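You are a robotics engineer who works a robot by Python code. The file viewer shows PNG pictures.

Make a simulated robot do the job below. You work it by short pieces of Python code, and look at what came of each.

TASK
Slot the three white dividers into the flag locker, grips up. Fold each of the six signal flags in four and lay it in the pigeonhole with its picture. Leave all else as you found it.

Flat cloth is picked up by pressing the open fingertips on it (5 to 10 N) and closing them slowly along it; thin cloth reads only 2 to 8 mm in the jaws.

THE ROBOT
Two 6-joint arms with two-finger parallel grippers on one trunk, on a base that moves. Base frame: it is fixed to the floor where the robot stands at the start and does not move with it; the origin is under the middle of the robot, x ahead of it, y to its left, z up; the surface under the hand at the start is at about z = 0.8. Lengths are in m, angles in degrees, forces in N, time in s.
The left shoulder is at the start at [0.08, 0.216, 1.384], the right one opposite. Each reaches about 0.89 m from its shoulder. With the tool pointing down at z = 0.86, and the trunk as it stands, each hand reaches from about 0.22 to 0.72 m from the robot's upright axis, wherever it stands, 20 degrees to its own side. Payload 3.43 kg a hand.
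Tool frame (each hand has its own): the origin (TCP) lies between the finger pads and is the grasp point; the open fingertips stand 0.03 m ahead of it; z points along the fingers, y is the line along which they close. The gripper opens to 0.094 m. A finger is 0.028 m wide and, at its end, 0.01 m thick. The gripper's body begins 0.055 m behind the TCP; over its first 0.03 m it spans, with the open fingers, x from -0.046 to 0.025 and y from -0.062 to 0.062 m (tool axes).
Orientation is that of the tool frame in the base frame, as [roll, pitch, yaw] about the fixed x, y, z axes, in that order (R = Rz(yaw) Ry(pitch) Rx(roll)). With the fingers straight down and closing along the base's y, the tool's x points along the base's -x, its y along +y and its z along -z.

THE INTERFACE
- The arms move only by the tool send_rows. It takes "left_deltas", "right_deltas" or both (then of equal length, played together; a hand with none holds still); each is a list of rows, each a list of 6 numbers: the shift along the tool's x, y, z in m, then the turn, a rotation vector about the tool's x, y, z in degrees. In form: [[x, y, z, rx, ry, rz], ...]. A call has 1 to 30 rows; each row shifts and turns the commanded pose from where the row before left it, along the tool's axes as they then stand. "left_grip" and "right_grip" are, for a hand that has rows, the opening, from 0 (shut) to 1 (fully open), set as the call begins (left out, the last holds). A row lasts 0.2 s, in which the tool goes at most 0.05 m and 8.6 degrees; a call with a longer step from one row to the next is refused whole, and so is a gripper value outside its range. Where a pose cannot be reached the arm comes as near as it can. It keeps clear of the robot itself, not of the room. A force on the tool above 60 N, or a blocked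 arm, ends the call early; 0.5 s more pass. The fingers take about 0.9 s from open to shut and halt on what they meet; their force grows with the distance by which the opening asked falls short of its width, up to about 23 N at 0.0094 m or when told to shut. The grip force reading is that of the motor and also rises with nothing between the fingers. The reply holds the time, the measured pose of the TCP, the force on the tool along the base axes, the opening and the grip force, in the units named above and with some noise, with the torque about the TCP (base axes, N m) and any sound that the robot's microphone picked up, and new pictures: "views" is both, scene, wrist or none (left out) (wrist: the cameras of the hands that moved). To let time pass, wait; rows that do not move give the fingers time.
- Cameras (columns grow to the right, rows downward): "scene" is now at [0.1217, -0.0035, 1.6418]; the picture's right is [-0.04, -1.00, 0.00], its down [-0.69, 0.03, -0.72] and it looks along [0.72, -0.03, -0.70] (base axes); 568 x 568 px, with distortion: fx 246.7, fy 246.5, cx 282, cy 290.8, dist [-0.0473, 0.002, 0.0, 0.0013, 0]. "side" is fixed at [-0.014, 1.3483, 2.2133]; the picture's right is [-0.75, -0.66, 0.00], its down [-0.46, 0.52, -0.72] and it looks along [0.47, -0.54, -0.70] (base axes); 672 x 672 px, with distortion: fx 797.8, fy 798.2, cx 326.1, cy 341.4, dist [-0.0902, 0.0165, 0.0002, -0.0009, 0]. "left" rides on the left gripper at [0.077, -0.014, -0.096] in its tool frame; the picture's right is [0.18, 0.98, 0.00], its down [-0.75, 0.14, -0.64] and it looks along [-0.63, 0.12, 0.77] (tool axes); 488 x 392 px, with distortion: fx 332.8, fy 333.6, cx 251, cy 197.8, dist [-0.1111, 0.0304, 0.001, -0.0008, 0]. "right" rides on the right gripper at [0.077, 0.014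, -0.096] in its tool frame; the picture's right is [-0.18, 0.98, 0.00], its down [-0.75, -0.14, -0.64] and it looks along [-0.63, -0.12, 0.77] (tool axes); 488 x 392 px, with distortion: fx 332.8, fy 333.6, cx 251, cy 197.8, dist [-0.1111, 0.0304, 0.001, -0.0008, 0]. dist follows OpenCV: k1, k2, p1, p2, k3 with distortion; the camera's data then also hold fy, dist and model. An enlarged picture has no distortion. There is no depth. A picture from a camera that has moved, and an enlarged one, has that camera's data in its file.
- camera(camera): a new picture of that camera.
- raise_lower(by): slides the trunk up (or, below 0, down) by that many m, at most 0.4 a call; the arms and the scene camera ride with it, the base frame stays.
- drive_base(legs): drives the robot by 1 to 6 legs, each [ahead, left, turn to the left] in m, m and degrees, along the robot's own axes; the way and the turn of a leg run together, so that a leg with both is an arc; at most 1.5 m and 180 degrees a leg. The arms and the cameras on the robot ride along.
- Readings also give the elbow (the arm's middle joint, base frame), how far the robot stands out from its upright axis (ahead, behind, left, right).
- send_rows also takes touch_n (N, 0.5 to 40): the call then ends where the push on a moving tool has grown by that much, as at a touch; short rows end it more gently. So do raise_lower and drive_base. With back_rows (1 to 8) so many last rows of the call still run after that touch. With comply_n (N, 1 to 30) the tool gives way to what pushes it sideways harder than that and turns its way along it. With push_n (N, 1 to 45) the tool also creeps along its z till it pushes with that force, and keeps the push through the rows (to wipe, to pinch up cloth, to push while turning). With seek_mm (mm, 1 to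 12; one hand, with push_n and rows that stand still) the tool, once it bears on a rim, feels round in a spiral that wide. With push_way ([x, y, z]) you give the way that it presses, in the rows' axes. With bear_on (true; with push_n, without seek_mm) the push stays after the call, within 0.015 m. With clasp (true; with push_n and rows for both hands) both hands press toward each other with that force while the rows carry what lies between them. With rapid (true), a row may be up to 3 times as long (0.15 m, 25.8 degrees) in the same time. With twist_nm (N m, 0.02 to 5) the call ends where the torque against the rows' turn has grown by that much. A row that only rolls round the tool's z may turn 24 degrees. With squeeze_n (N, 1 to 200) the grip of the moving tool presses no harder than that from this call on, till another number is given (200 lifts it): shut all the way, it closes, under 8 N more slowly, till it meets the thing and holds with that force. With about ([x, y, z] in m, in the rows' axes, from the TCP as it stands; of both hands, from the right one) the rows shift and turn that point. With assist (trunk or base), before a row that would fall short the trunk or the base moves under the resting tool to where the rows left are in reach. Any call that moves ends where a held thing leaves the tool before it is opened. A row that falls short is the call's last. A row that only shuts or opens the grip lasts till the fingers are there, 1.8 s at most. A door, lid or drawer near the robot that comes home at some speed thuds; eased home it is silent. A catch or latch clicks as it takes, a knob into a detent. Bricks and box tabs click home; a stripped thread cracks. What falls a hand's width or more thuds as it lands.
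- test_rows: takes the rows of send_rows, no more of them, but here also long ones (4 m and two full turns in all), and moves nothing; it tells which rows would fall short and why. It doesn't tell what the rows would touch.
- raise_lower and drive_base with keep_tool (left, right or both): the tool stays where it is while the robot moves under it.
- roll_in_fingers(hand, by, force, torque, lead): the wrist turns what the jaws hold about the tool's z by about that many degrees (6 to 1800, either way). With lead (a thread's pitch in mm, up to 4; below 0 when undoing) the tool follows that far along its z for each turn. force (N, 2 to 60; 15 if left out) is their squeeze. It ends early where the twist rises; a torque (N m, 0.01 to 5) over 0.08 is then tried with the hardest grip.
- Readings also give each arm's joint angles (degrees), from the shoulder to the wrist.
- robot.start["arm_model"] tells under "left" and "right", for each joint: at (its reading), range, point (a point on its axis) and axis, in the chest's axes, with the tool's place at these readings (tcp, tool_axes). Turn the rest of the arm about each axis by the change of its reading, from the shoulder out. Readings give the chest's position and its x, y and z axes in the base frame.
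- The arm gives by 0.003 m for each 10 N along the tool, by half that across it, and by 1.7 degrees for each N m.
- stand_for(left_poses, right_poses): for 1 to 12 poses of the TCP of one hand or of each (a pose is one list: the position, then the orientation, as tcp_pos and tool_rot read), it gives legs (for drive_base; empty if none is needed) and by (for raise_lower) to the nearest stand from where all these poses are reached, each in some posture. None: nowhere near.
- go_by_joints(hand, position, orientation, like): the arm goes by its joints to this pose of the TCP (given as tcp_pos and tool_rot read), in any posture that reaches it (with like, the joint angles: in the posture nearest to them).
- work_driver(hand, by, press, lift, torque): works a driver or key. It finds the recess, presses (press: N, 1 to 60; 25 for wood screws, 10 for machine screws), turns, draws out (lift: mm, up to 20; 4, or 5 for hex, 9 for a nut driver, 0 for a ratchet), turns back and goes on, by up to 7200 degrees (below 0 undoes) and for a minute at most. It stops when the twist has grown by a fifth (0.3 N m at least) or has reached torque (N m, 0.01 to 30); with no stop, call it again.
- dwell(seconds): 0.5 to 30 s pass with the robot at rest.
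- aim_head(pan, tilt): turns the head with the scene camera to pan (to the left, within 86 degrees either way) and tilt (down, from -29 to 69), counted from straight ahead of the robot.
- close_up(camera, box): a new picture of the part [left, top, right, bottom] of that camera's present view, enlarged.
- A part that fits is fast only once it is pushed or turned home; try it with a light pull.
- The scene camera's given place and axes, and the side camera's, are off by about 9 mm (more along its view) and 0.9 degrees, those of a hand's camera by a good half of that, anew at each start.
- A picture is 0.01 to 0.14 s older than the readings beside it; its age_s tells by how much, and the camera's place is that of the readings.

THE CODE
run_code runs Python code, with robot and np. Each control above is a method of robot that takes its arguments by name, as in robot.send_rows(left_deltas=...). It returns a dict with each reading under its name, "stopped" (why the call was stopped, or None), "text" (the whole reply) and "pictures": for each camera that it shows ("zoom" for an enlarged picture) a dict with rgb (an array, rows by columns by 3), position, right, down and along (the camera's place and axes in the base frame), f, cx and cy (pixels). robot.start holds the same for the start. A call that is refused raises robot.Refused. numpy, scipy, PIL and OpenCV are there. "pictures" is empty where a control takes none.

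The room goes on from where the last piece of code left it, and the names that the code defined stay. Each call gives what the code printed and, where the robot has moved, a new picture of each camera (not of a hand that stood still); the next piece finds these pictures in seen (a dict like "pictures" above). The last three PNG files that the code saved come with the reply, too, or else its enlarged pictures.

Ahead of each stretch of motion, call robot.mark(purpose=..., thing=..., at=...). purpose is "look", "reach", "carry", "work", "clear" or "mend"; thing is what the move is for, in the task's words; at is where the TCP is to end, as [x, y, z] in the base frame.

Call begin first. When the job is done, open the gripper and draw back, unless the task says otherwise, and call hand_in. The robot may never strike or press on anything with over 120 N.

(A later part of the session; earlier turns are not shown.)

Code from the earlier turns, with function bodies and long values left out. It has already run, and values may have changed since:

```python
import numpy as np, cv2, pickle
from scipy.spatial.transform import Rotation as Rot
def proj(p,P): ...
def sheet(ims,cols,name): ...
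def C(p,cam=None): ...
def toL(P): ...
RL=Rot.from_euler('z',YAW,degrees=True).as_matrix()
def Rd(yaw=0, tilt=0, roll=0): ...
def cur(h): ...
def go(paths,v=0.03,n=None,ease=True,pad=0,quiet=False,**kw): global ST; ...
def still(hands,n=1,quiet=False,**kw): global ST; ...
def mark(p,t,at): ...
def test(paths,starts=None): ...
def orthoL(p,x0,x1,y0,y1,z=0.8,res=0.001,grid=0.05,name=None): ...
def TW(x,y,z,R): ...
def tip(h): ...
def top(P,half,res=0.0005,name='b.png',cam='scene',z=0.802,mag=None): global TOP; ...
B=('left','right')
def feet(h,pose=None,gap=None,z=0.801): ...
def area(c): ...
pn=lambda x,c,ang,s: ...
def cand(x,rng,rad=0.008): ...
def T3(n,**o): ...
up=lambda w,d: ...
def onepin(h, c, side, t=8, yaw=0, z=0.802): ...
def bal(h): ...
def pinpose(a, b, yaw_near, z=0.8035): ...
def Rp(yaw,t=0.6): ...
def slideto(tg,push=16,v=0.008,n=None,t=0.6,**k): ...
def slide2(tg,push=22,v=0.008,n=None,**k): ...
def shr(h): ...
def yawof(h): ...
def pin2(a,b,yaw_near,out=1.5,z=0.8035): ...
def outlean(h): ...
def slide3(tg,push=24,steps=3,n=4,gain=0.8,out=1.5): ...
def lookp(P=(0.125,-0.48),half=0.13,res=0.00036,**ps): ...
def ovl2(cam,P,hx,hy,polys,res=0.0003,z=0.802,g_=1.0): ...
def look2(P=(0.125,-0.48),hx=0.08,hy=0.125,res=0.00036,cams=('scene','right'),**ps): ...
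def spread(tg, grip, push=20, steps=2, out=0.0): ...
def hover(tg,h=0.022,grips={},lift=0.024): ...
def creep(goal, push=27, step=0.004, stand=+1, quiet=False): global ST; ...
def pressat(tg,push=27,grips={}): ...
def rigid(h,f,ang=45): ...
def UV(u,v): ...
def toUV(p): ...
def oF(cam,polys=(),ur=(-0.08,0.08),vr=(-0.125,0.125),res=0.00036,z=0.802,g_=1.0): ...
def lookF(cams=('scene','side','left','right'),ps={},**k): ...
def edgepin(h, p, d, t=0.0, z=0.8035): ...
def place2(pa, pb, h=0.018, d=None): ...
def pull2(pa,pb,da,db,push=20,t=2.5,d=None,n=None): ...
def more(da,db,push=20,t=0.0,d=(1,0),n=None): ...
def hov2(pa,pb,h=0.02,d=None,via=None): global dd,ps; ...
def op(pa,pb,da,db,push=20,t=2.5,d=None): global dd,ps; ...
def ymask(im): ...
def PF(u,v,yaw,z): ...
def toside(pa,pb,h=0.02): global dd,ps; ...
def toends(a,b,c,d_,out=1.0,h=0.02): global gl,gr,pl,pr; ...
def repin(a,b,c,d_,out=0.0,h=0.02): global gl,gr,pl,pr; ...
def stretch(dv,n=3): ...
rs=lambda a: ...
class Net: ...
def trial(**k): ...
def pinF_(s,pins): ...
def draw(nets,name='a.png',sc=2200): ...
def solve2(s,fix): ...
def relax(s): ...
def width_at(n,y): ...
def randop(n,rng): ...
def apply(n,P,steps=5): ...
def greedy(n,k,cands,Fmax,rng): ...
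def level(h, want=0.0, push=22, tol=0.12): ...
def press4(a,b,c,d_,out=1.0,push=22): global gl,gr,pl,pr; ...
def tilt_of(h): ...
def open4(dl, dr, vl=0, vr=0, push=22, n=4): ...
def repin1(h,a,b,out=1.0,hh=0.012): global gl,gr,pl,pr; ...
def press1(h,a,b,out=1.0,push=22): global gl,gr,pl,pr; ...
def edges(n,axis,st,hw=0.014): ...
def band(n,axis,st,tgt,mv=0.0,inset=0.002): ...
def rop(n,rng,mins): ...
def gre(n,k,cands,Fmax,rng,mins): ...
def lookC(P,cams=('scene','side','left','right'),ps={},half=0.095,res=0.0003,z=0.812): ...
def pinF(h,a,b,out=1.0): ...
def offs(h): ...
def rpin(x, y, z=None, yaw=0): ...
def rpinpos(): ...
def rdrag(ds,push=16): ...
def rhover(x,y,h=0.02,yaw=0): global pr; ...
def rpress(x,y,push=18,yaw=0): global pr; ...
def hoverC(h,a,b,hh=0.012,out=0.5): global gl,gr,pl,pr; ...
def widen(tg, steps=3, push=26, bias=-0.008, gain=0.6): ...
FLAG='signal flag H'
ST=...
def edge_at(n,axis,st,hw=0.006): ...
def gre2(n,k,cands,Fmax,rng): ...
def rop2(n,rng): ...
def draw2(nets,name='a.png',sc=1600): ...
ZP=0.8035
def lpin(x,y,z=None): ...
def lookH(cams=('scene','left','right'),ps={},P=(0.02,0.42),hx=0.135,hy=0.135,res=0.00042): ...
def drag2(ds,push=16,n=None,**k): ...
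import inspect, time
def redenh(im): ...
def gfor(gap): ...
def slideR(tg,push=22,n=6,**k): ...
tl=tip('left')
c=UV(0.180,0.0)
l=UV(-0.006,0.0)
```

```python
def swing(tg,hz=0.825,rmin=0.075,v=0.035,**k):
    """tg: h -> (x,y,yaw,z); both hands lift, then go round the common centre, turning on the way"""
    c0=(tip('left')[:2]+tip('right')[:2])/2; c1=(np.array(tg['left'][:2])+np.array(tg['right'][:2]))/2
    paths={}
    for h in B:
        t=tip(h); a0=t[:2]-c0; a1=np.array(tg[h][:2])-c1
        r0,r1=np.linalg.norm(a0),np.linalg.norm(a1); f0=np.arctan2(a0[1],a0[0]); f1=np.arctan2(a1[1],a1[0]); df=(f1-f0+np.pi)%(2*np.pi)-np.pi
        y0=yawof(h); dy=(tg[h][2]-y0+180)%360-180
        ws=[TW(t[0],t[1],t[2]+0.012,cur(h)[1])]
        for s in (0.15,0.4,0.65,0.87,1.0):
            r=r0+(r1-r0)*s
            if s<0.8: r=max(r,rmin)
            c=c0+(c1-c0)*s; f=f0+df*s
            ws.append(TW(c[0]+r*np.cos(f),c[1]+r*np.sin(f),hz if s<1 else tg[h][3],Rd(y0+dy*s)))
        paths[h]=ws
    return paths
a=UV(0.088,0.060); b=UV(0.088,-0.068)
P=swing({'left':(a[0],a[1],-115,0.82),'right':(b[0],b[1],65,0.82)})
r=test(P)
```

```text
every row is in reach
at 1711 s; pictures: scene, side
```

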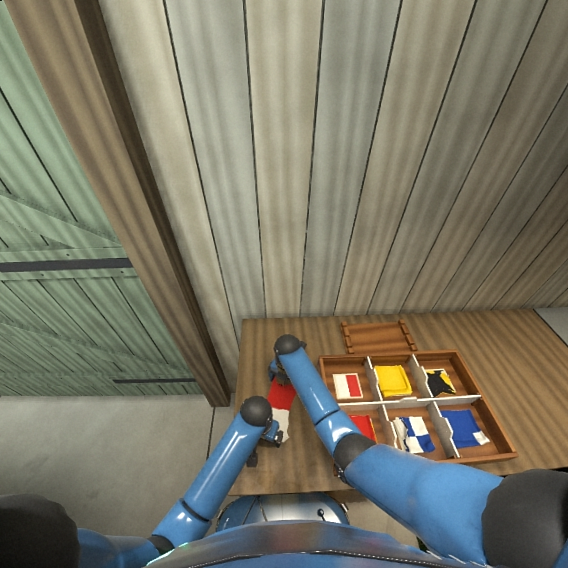

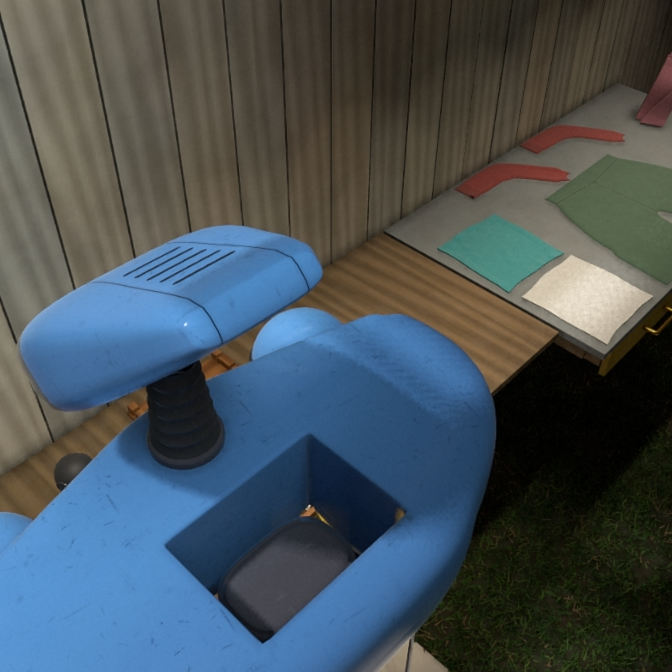

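```python
mark('reach',FLAG,(a[0],a[1],0.85))
go(P,v=0.028,quiet=True,left_grip=gfor(0.08),right_grip=gfor(0.08))
print(ST['stopped'],[ (toUV(tip(h)),round(tip(h)[2],3),round(yawof(h),1)) for h in B])
def orthoUV(cam,uc,vc,hu,hv,res,z=0.802,pic=None):
    """top view in the flag's own frame: u up, v left"""
    return None
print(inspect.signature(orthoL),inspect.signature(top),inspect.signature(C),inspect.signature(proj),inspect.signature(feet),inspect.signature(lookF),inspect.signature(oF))
lookH(P=(0.015,0.425),hx=0.135,hy=0.125,res=0.0004)
```

```text
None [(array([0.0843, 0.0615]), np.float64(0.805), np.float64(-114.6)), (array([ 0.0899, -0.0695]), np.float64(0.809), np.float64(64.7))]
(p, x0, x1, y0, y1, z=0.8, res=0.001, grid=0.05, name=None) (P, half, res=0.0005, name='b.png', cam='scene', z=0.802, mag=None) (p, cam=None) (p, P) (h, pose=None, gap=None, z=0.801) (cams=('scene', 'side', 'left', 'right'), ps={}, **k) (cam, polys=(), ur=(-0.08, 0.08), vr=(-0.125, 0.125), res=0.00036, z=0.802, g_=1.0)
at 1716 s; pictures: scene, right, left, side, b.png
```

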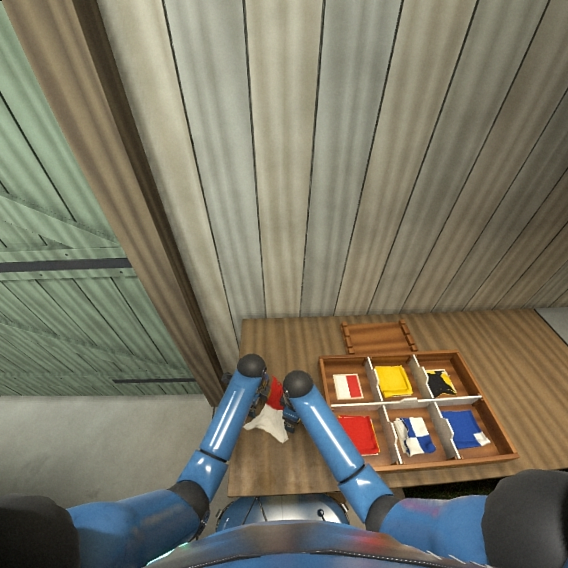

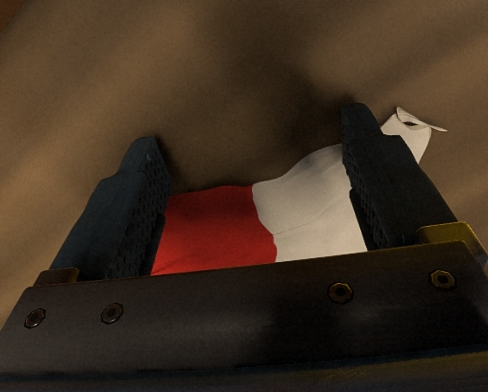

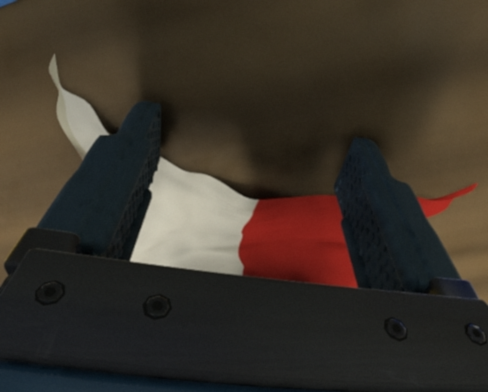

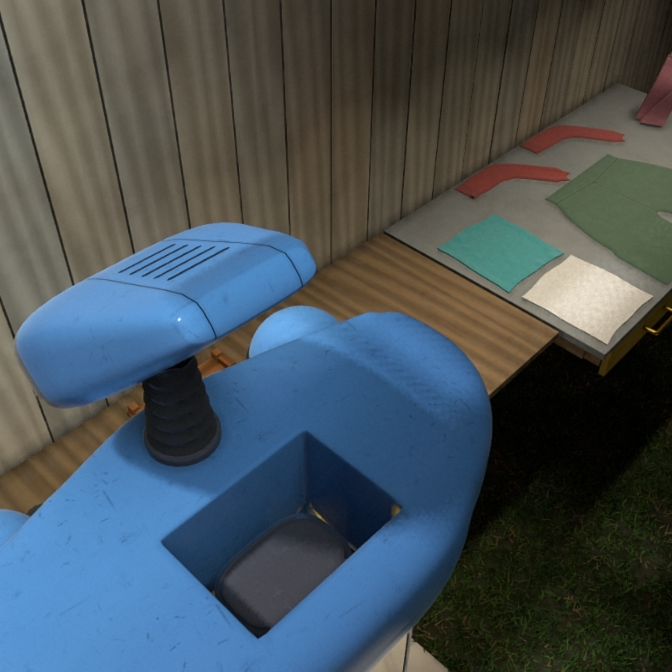

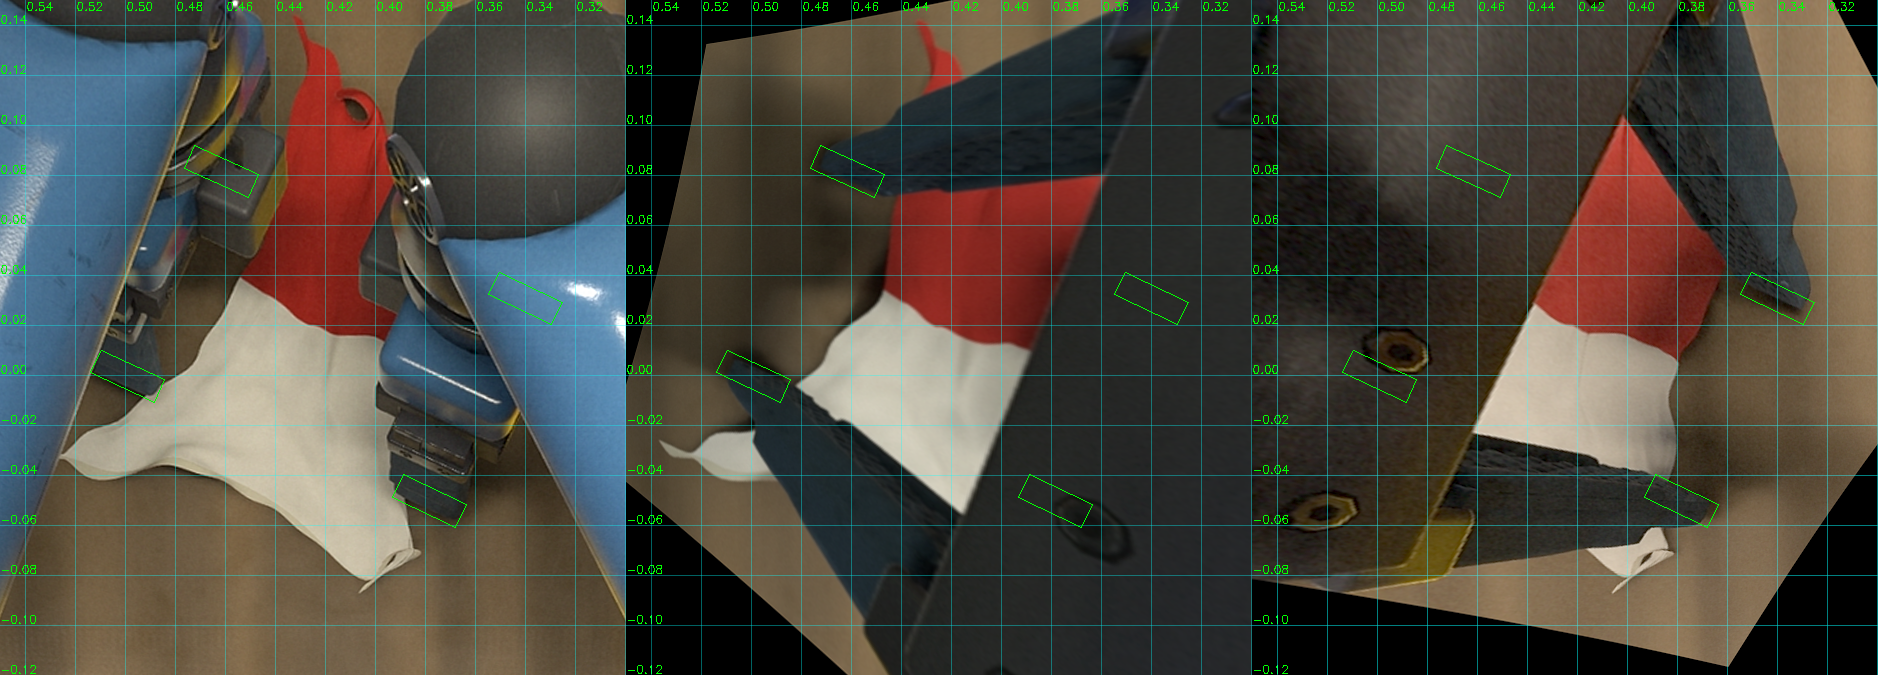

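```python
lookF(cams=('scene','left','right'),ur=(-0.04,0.22),vr=(-0.11,0.11),res=0.00036)
w1,g1,y1=pin2((0.0,0.5),(0.08,0.46),-115,out=5)
print(RL.T@w1[1][:,2], RL.T@w1[1][:,0], g1,y1)
```

```text
[ 0.039   0.078  -0.9962] [0.4455 0.891  0.0872] 0.8451353095743785 -116.56505117707798
at 1716 s; pictures: b.png
```

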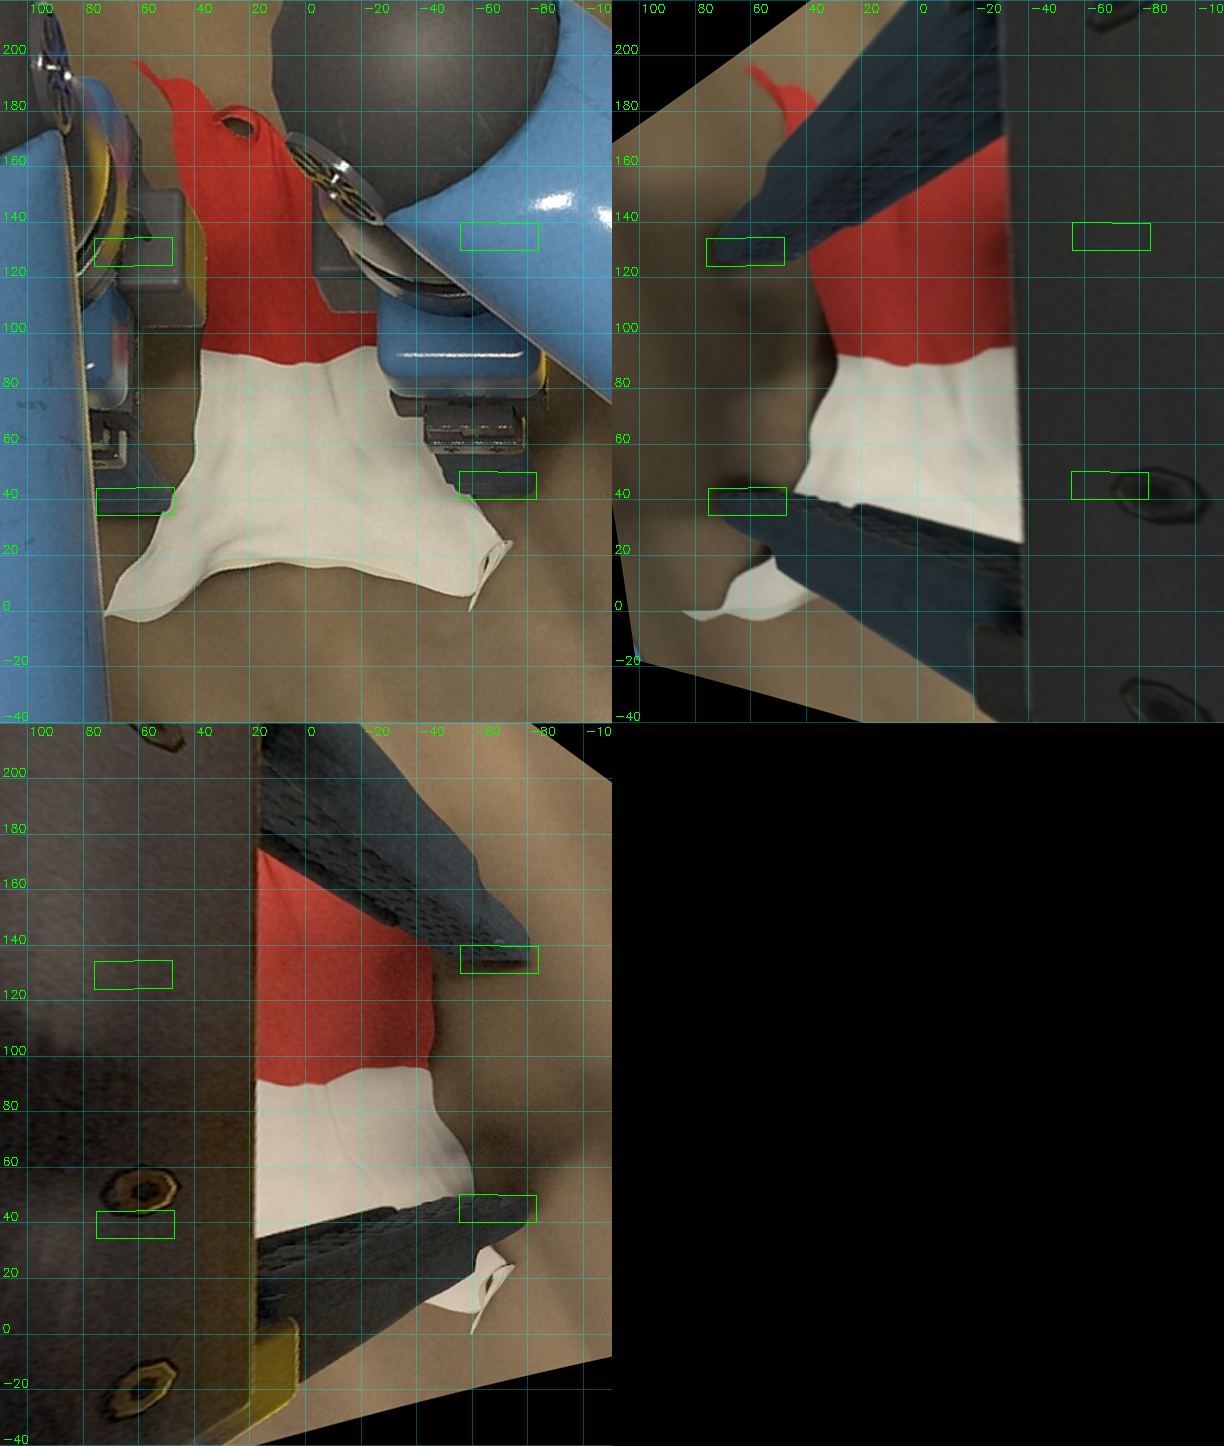

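```python
def set4(Lp,Rp_,yl,yr,out=0.5,hop=0.012,push=24,v=0.012):
    ws={};gs={}
    for h,pp_,yn in (('left',Lp,yl),('right',Rp_,yr)):
        if pp_ is None: continue
        w,g,y=pin2(UV(*pp_[0]),UV(*pp_[1]),yn,out=out,z=ZP)
        t=tip(h); tw=toL(w[0]+0.03*w[1][:,2])
        path=[]
        if t[2]<ZP+hop-0.003:
            m=t+(tw-t)*0.2; path.append(TW(m[0],m[1],ZP+hop,cur(h)[1]))
        path+= [up(w,hop*0.8),w]
        ws[h]=path; gs[h+'_grip']=min(1.0,g); print(h,'gap',round(g*0.094,4),'yaw',round(y,1))
    h0=list(ws)[-1]
    mark('reach',FLAG,toL(ws[h0][-1][0]))
    go(ws,v=v,quiet=True,**gs)
    print(ST['stopped'],[(h,ST[h+'_ft_force']) for h in ws])
    still(list(ws),n=5,push_n=push,quiet=True)
    for h in ws: bal(h)
def lk(cams=('scene','left','right'),ur=(-0.04,0.22),vr=(-0.13,0.13),res=0.00042):
    ims=[oF(c,polys=sum([feet(h) for h in B],[]),ur=ur,vr=vr,res=res) for c in cams]
    sheet(ims,len(ims),'b.png')
set4(((0.047,0.0432),(0.150,0.0497)),((0.047,-0.0595),(0.150,-0.053)),-115,65,out=0.4)
print([toUV(tip(h)) for h in B])
lk()
```

```text
left gap 0.0932 yaw -111.4
right gap 0.0932 yaw 68.6
None [('left', [0.9, 1.8, 0.5]), ('right', [2.8, 0.6, 0.6])]
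left F [ 1.3  4.2 23.8] load share to the far/left finger -0.64 tilt 0.00 tip [0.047  0.46   0.8008] gap 0.093
right F [ 1.9 -3.4 24.6] load share to the far/left finger -0.34 tilt -0.10 tip [0.0033 0.3674 0.8009] gap 0.0934
[array([0.0988, 0.0461]), array([ 0.0983, -0.0563])]
at 1718 s; pictures: scene, right, left, side, b.png
```

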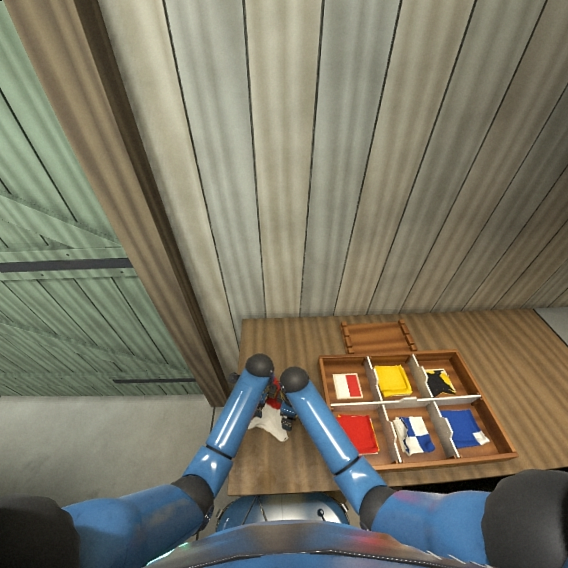

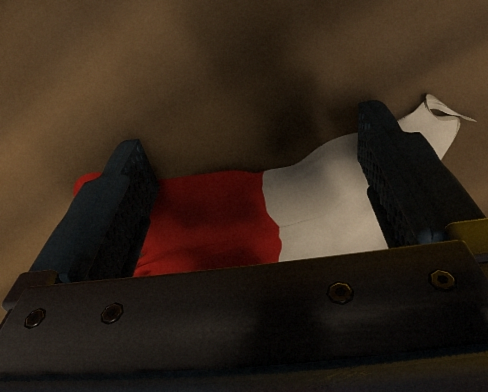

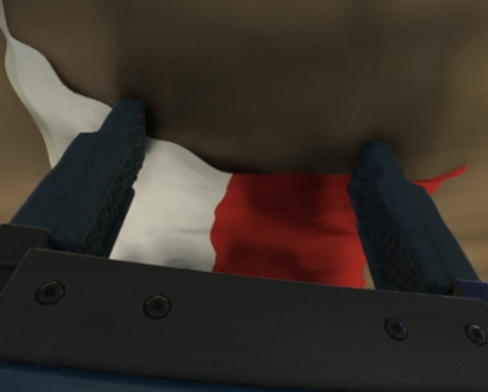

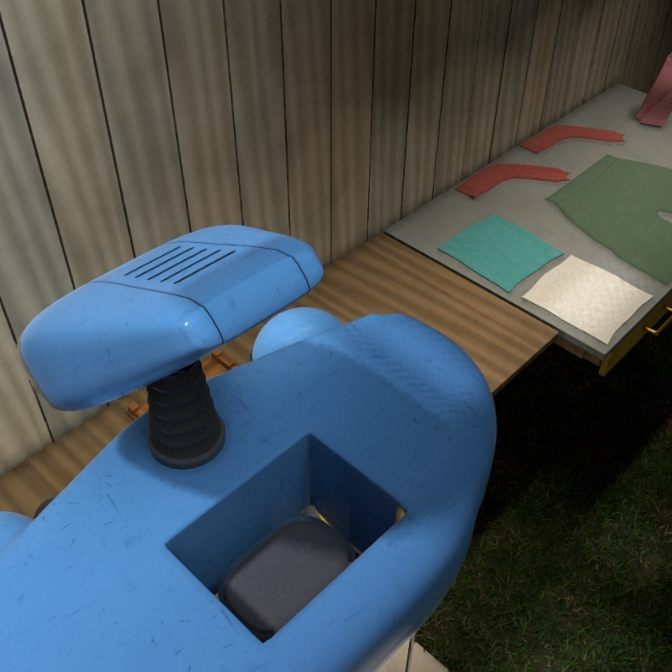

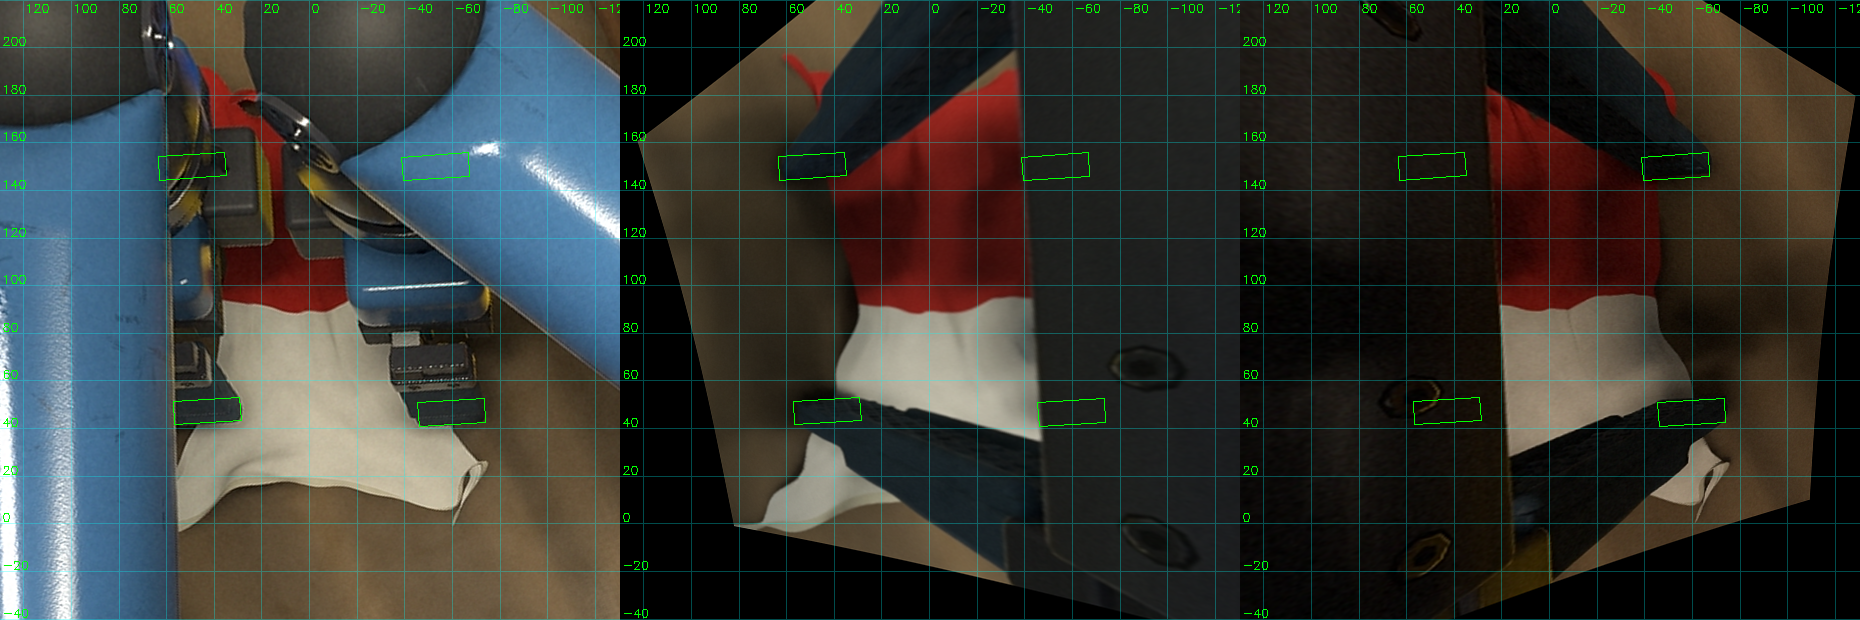

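```python
widen({'left':(0,0,0.002),'right':(0,0,-0.002)},steps=1,push=28,bias=0.0)
widen({'left':(0,0,0.018),'right':(0,0,-0.018)},steps=2,push=28,bias=0.0)
print([toUV(tip(h)) for h in B])
lk()
```

```text
left F [-2.3  2.6 26. ] off 0.022 tilt -0.10 [0.0473 0.4599 0.8008] 0.0926
right F [ 3.   0.7 27.4] off -0.014 tilt -0.20 [0.0032 0.3673 0.8008] 0.0934
left F [-4.6 -7.5 26.3] off -0.003 tilt -0.10 [0.0505 0.4656 0.8007] 0.093
right F [ 4.6  8.3 25.9] off -0.004 tilt -0.20 [0.0007 0.3619 0.8007] 0.0936
left F [-4.3 -8.1 28. ] off -0.005 tilt -0.10 [0.0544 0.4738 0.8007] 0.093
right F [ 5.   8.3 28.3] off -0.007 tilt -0.20 [-0.0029  0.3536  0.8007] 0.0934
[array([0.0997, 0.0617]), array([ 0.0986, -0.0714])]
at 1721 s; pictures: scene, right, left, side, b.png
```

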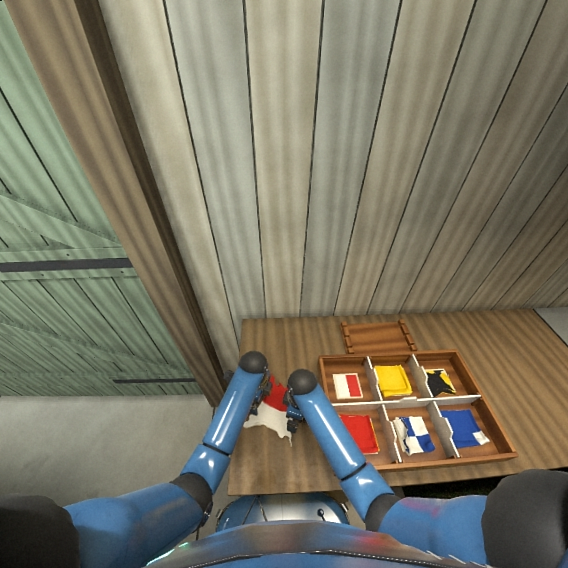

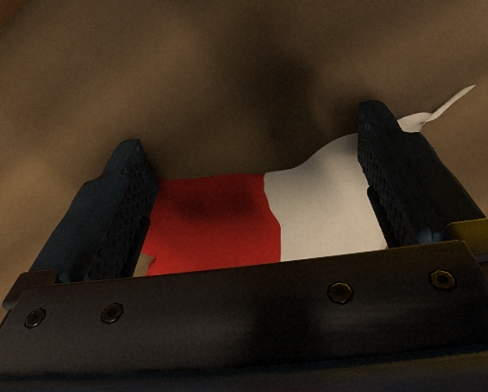

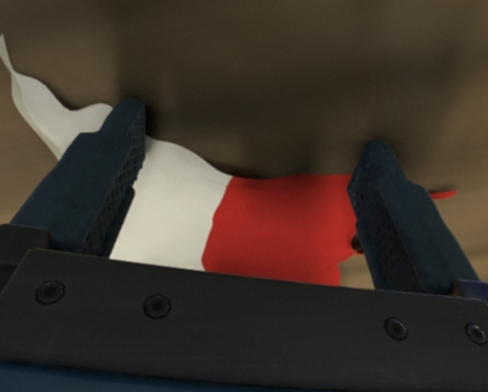

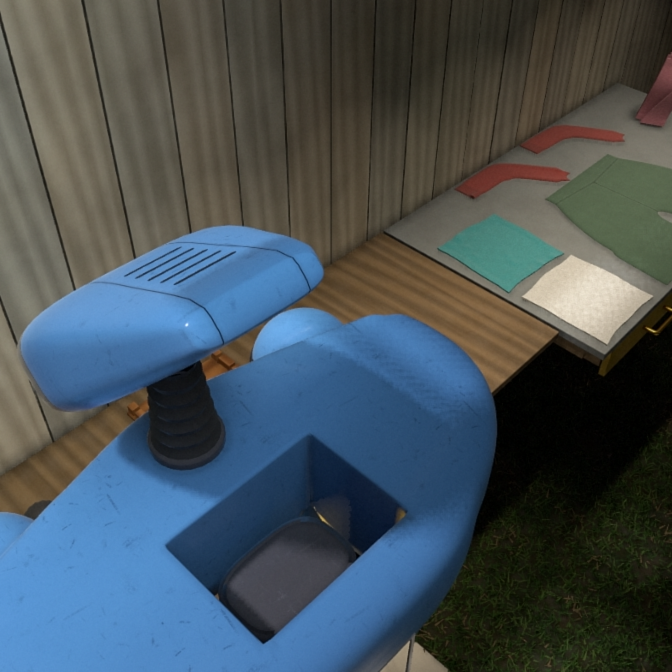

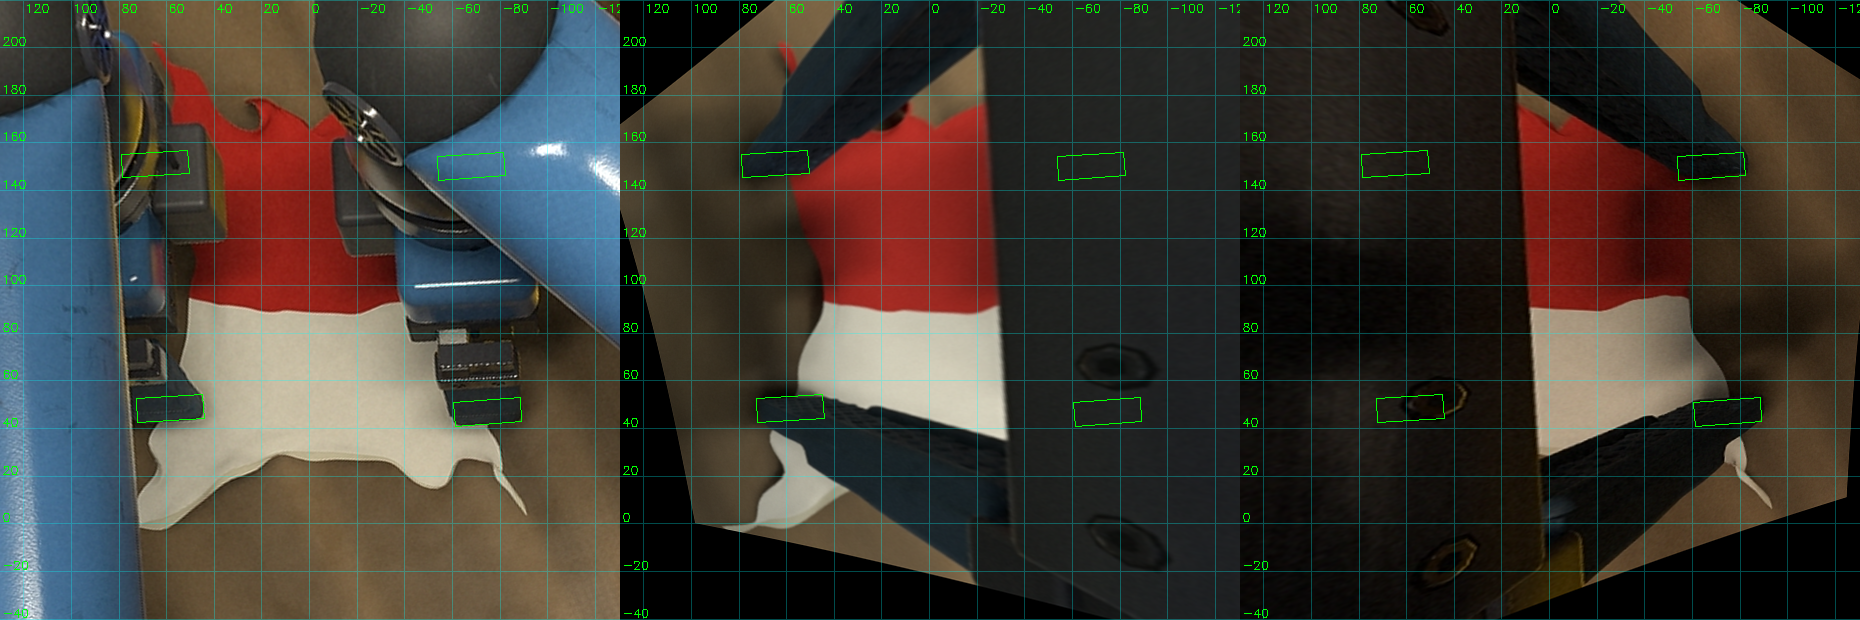

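```python
widen({'left':(0,0,0.028),'right':(0,0,-0.028)},steps=2,push=28,bias=0.0)
print([toUV(tip(h)) for h in B])
lk()
```

```text
left F [-4.9 -7.8 29. ] off -0.004 tilt -0.10 [0.0603 0.4862 0.8007] 0.0928
right F [ 5.6  8.7 27.9] off -0.004 tilt -0.30 [-0.0082  0.3413  0.8007] 0.0932
left F [-4.7 -8.5 26.5] off -0.010 tilt -0.10 [0.0664 0.4997 0.8007] 0.0928
right F [ 6.6 10.2 27.1] off -0.008 tilt -0.30 [-0.014   0.3285  0.8007] 0.093
[array([0.0996, 0.0902]), array([ 0.0991, -0.0989])]
at 1723 s; pictures: scene, right, left, side, b.png
```

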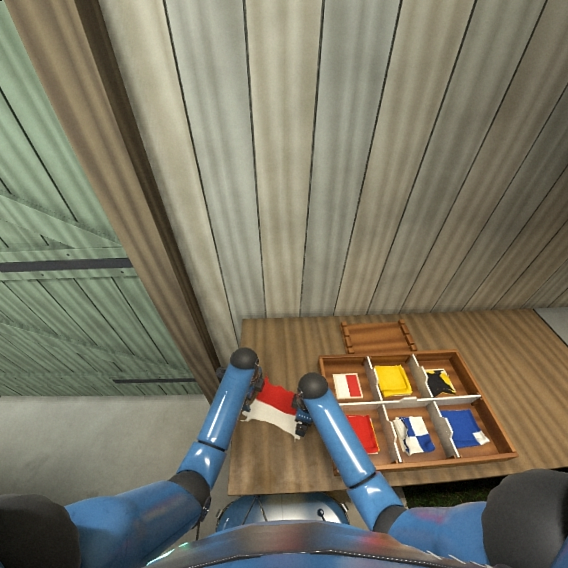

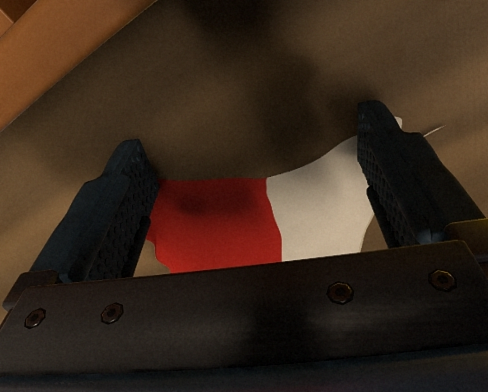

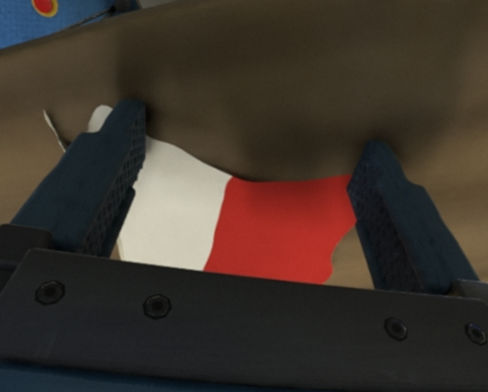

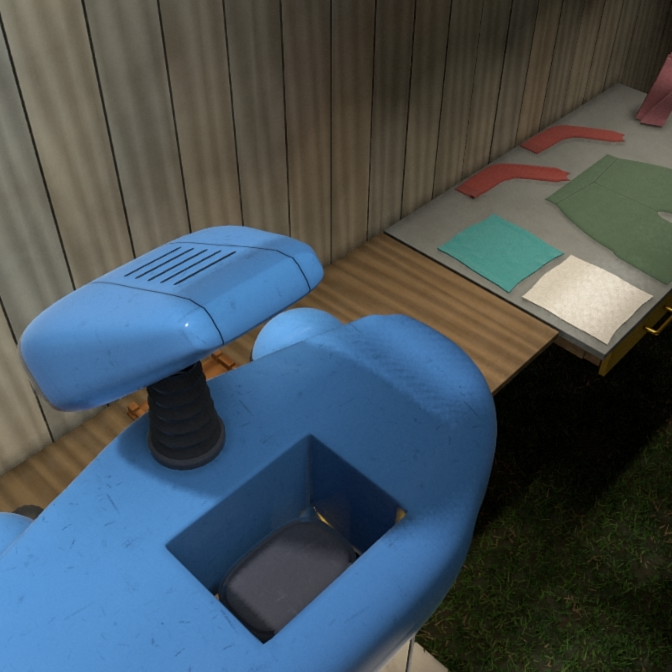

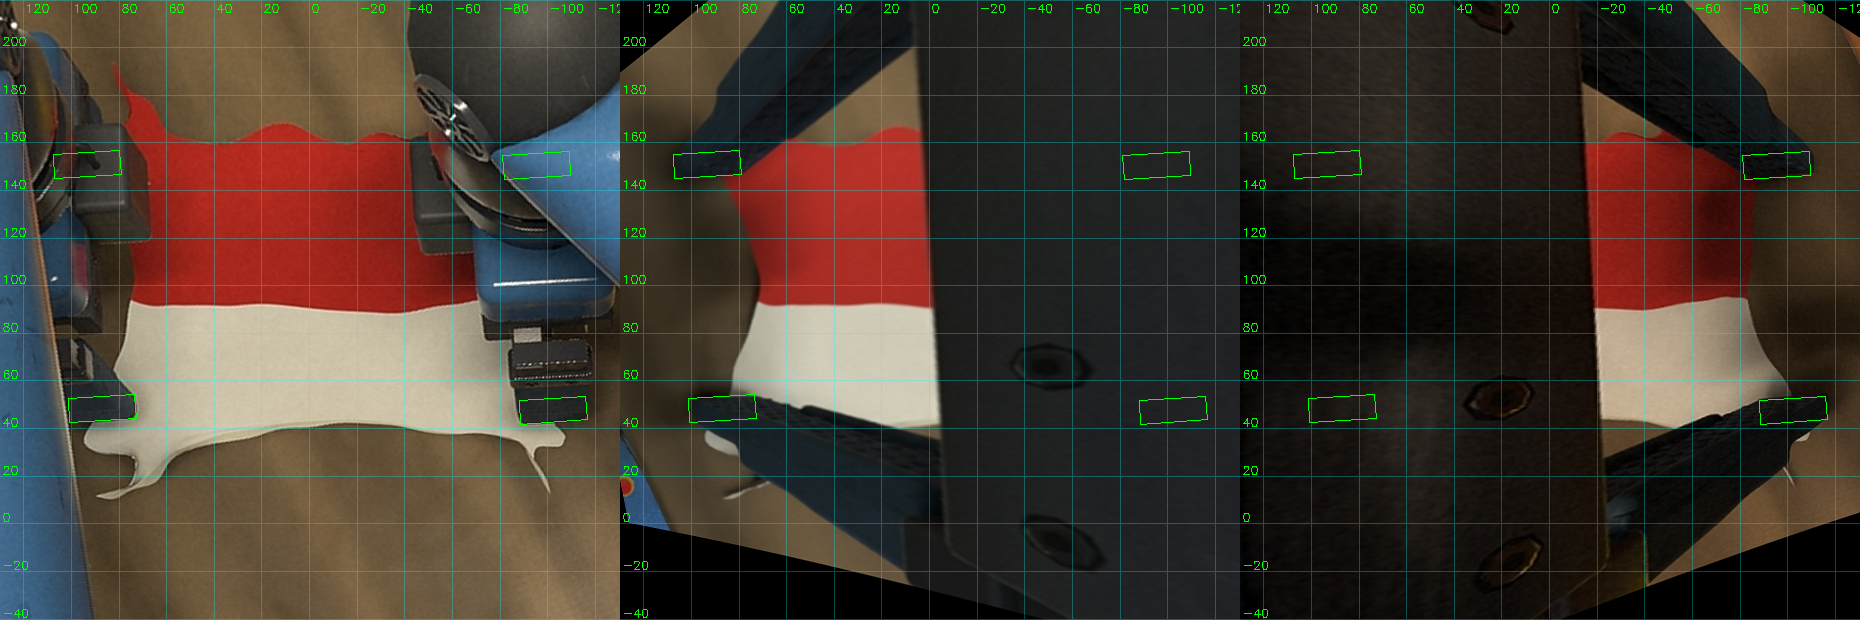

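```python
l=UV(0.0996,0.102); r_=UV(0.0991,-0.1105)
slideR({'left':(l[0],l[1],5),'right':(r_[0],r_[1],-6)},push=30,n=5)
print([toUV(tip(h)) for h in B])
lk()
```

```text
left F [-8.8 -8.7 29.5] load share to the far/left finger 0.15 tilt -0.10 tip [0.0708 0.5101 0.8006] gap 0.0928
right F [ 8.3 11.9 31.9] load share to the far/left finger -0.00 tilt -0.30 tip [-0.0184  0.319   0.8007] gap 0.0928
[array([0.0992, 0.1016]), array([ 0.0991, -0.1094])]
at 1725 s; pictures: scene, right, left, side, b.png
```

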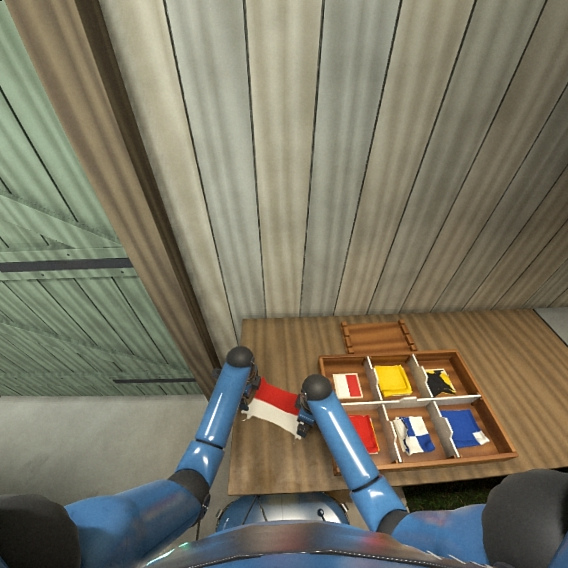

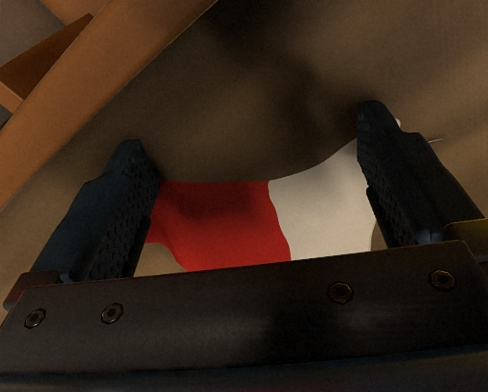

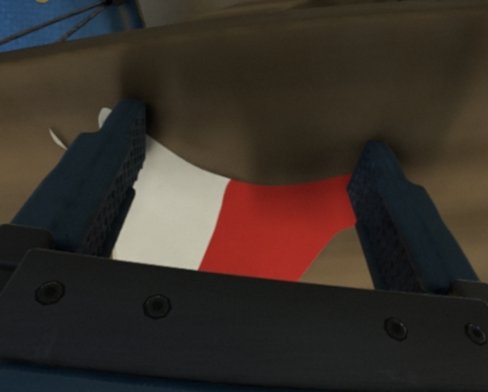

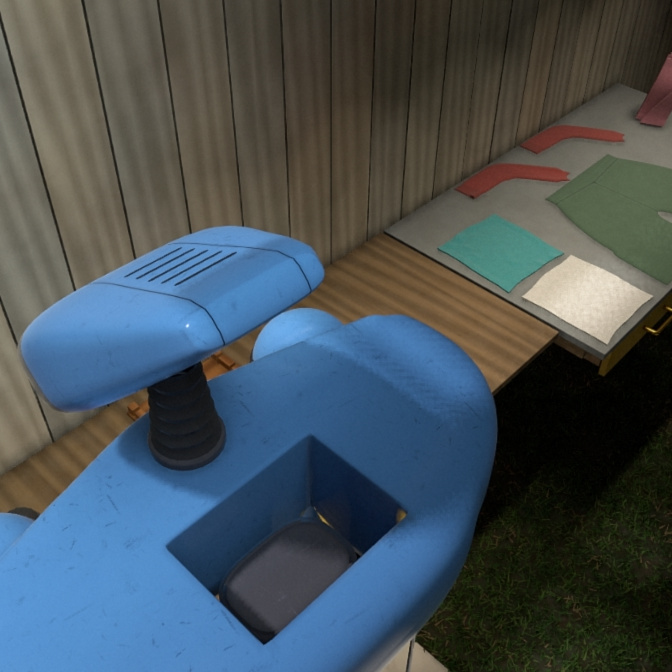

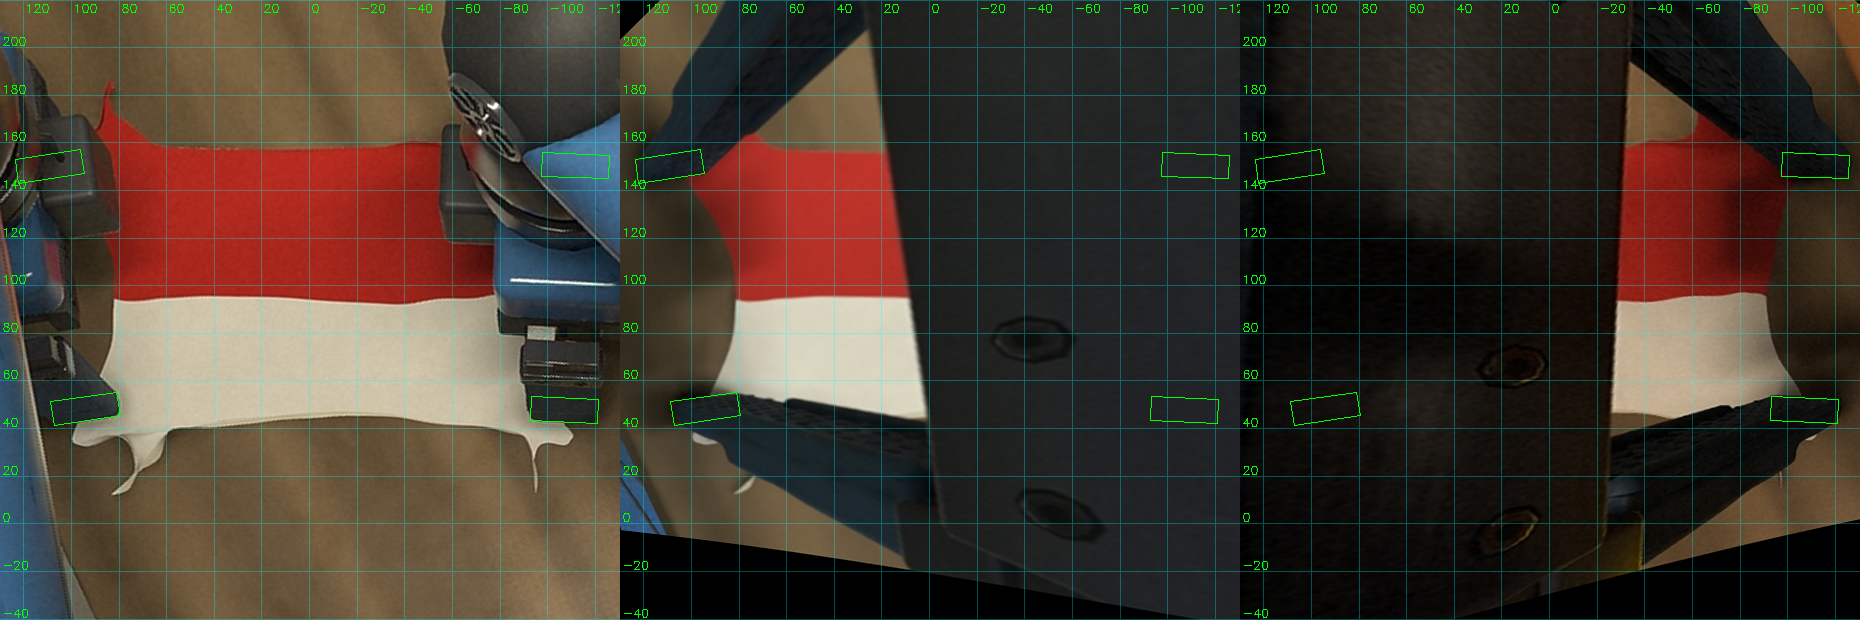

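```python
import dis,io,contextlib
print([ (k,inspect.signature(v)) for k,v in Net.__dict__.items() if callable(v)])
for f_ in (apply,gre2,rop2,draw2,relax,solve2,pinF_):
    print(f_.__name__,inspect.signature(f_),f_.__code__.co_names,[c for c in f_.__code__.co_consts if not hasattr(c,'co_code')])
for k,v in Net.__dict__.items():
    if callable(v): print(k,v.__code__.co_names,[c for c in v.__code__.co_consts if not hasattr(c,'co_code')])
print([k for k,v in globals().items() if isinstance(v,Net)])
import os; print(os.cpu_count())
try:
    import numba; print('numba')
except Exception as e: print(e)
```

```text
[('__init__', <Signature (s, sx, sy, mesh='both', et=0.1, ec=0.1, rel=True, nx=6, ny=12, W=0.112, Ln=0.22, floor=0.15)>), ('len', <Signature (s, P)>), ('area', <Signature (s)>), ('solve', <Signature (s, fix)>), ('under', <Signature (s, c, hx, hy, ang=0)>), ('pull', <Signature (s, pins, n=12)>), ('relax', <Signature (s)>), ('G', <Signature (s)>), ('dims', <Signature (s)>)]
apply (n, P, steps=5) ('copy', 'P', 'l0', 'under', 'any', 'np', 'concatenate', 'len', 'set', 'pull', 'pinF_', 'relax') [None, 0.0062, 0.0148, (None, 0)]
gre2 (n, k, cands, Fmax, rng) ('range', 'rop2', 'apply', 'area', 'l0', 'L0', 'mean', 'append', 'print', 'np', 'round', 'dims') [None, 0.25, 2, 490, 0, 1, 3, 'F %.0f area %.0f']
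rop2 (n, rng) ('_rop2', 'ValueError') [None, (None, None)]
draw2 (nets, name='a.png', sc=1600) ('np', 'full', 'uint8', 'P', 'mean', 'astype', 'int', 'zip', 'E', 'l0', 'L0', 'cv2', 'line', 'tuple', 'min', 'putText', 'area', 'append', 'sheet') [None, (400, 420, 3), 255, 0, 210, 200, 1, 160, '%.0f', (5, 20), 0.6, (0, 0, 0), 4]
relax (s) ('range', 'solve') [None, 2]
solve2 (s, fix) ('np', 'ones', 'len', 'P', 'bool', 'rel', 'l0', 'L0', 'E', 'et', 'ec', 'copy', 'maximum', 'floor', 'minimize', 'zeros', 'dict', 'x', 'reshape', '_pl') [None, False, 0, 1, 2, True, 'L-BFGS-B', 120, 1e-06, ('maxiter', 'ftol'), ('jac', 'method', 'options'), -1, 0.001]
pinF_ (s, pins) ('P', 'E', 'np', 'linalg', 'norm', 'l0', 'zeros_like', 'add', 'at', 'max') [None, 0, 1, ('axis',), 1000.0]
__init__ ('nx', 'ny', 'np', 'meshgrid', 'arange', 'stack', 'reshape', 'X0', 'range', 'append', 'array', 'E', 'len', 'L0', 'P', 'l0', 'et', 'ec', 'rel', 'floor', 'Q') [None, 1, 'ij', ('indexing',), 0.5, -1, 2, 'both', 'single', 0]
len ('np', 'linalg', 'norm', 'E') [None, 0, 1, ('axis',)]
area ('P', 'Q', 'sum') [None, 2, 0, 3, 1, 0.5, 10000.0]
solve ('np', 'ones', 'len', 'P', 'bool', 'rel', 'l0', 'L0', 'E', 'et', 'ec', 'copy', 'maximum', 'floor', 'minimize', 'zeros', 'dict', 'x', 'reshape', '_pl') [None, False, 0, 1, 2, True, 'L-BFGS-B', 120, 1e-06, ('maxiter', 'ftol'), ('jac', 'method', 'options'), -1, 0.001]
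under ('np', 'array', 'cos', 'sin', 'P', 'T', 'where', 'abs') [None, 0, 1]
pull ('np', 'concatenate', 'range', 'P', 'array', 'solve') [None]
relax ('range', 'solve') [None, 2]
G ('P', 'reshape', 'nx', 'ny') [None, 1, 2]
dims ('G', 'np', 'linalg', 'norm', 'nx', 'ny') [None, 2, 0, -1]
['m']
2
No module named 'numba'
at 1725 s; pictures: none, as the robot has not moved
```

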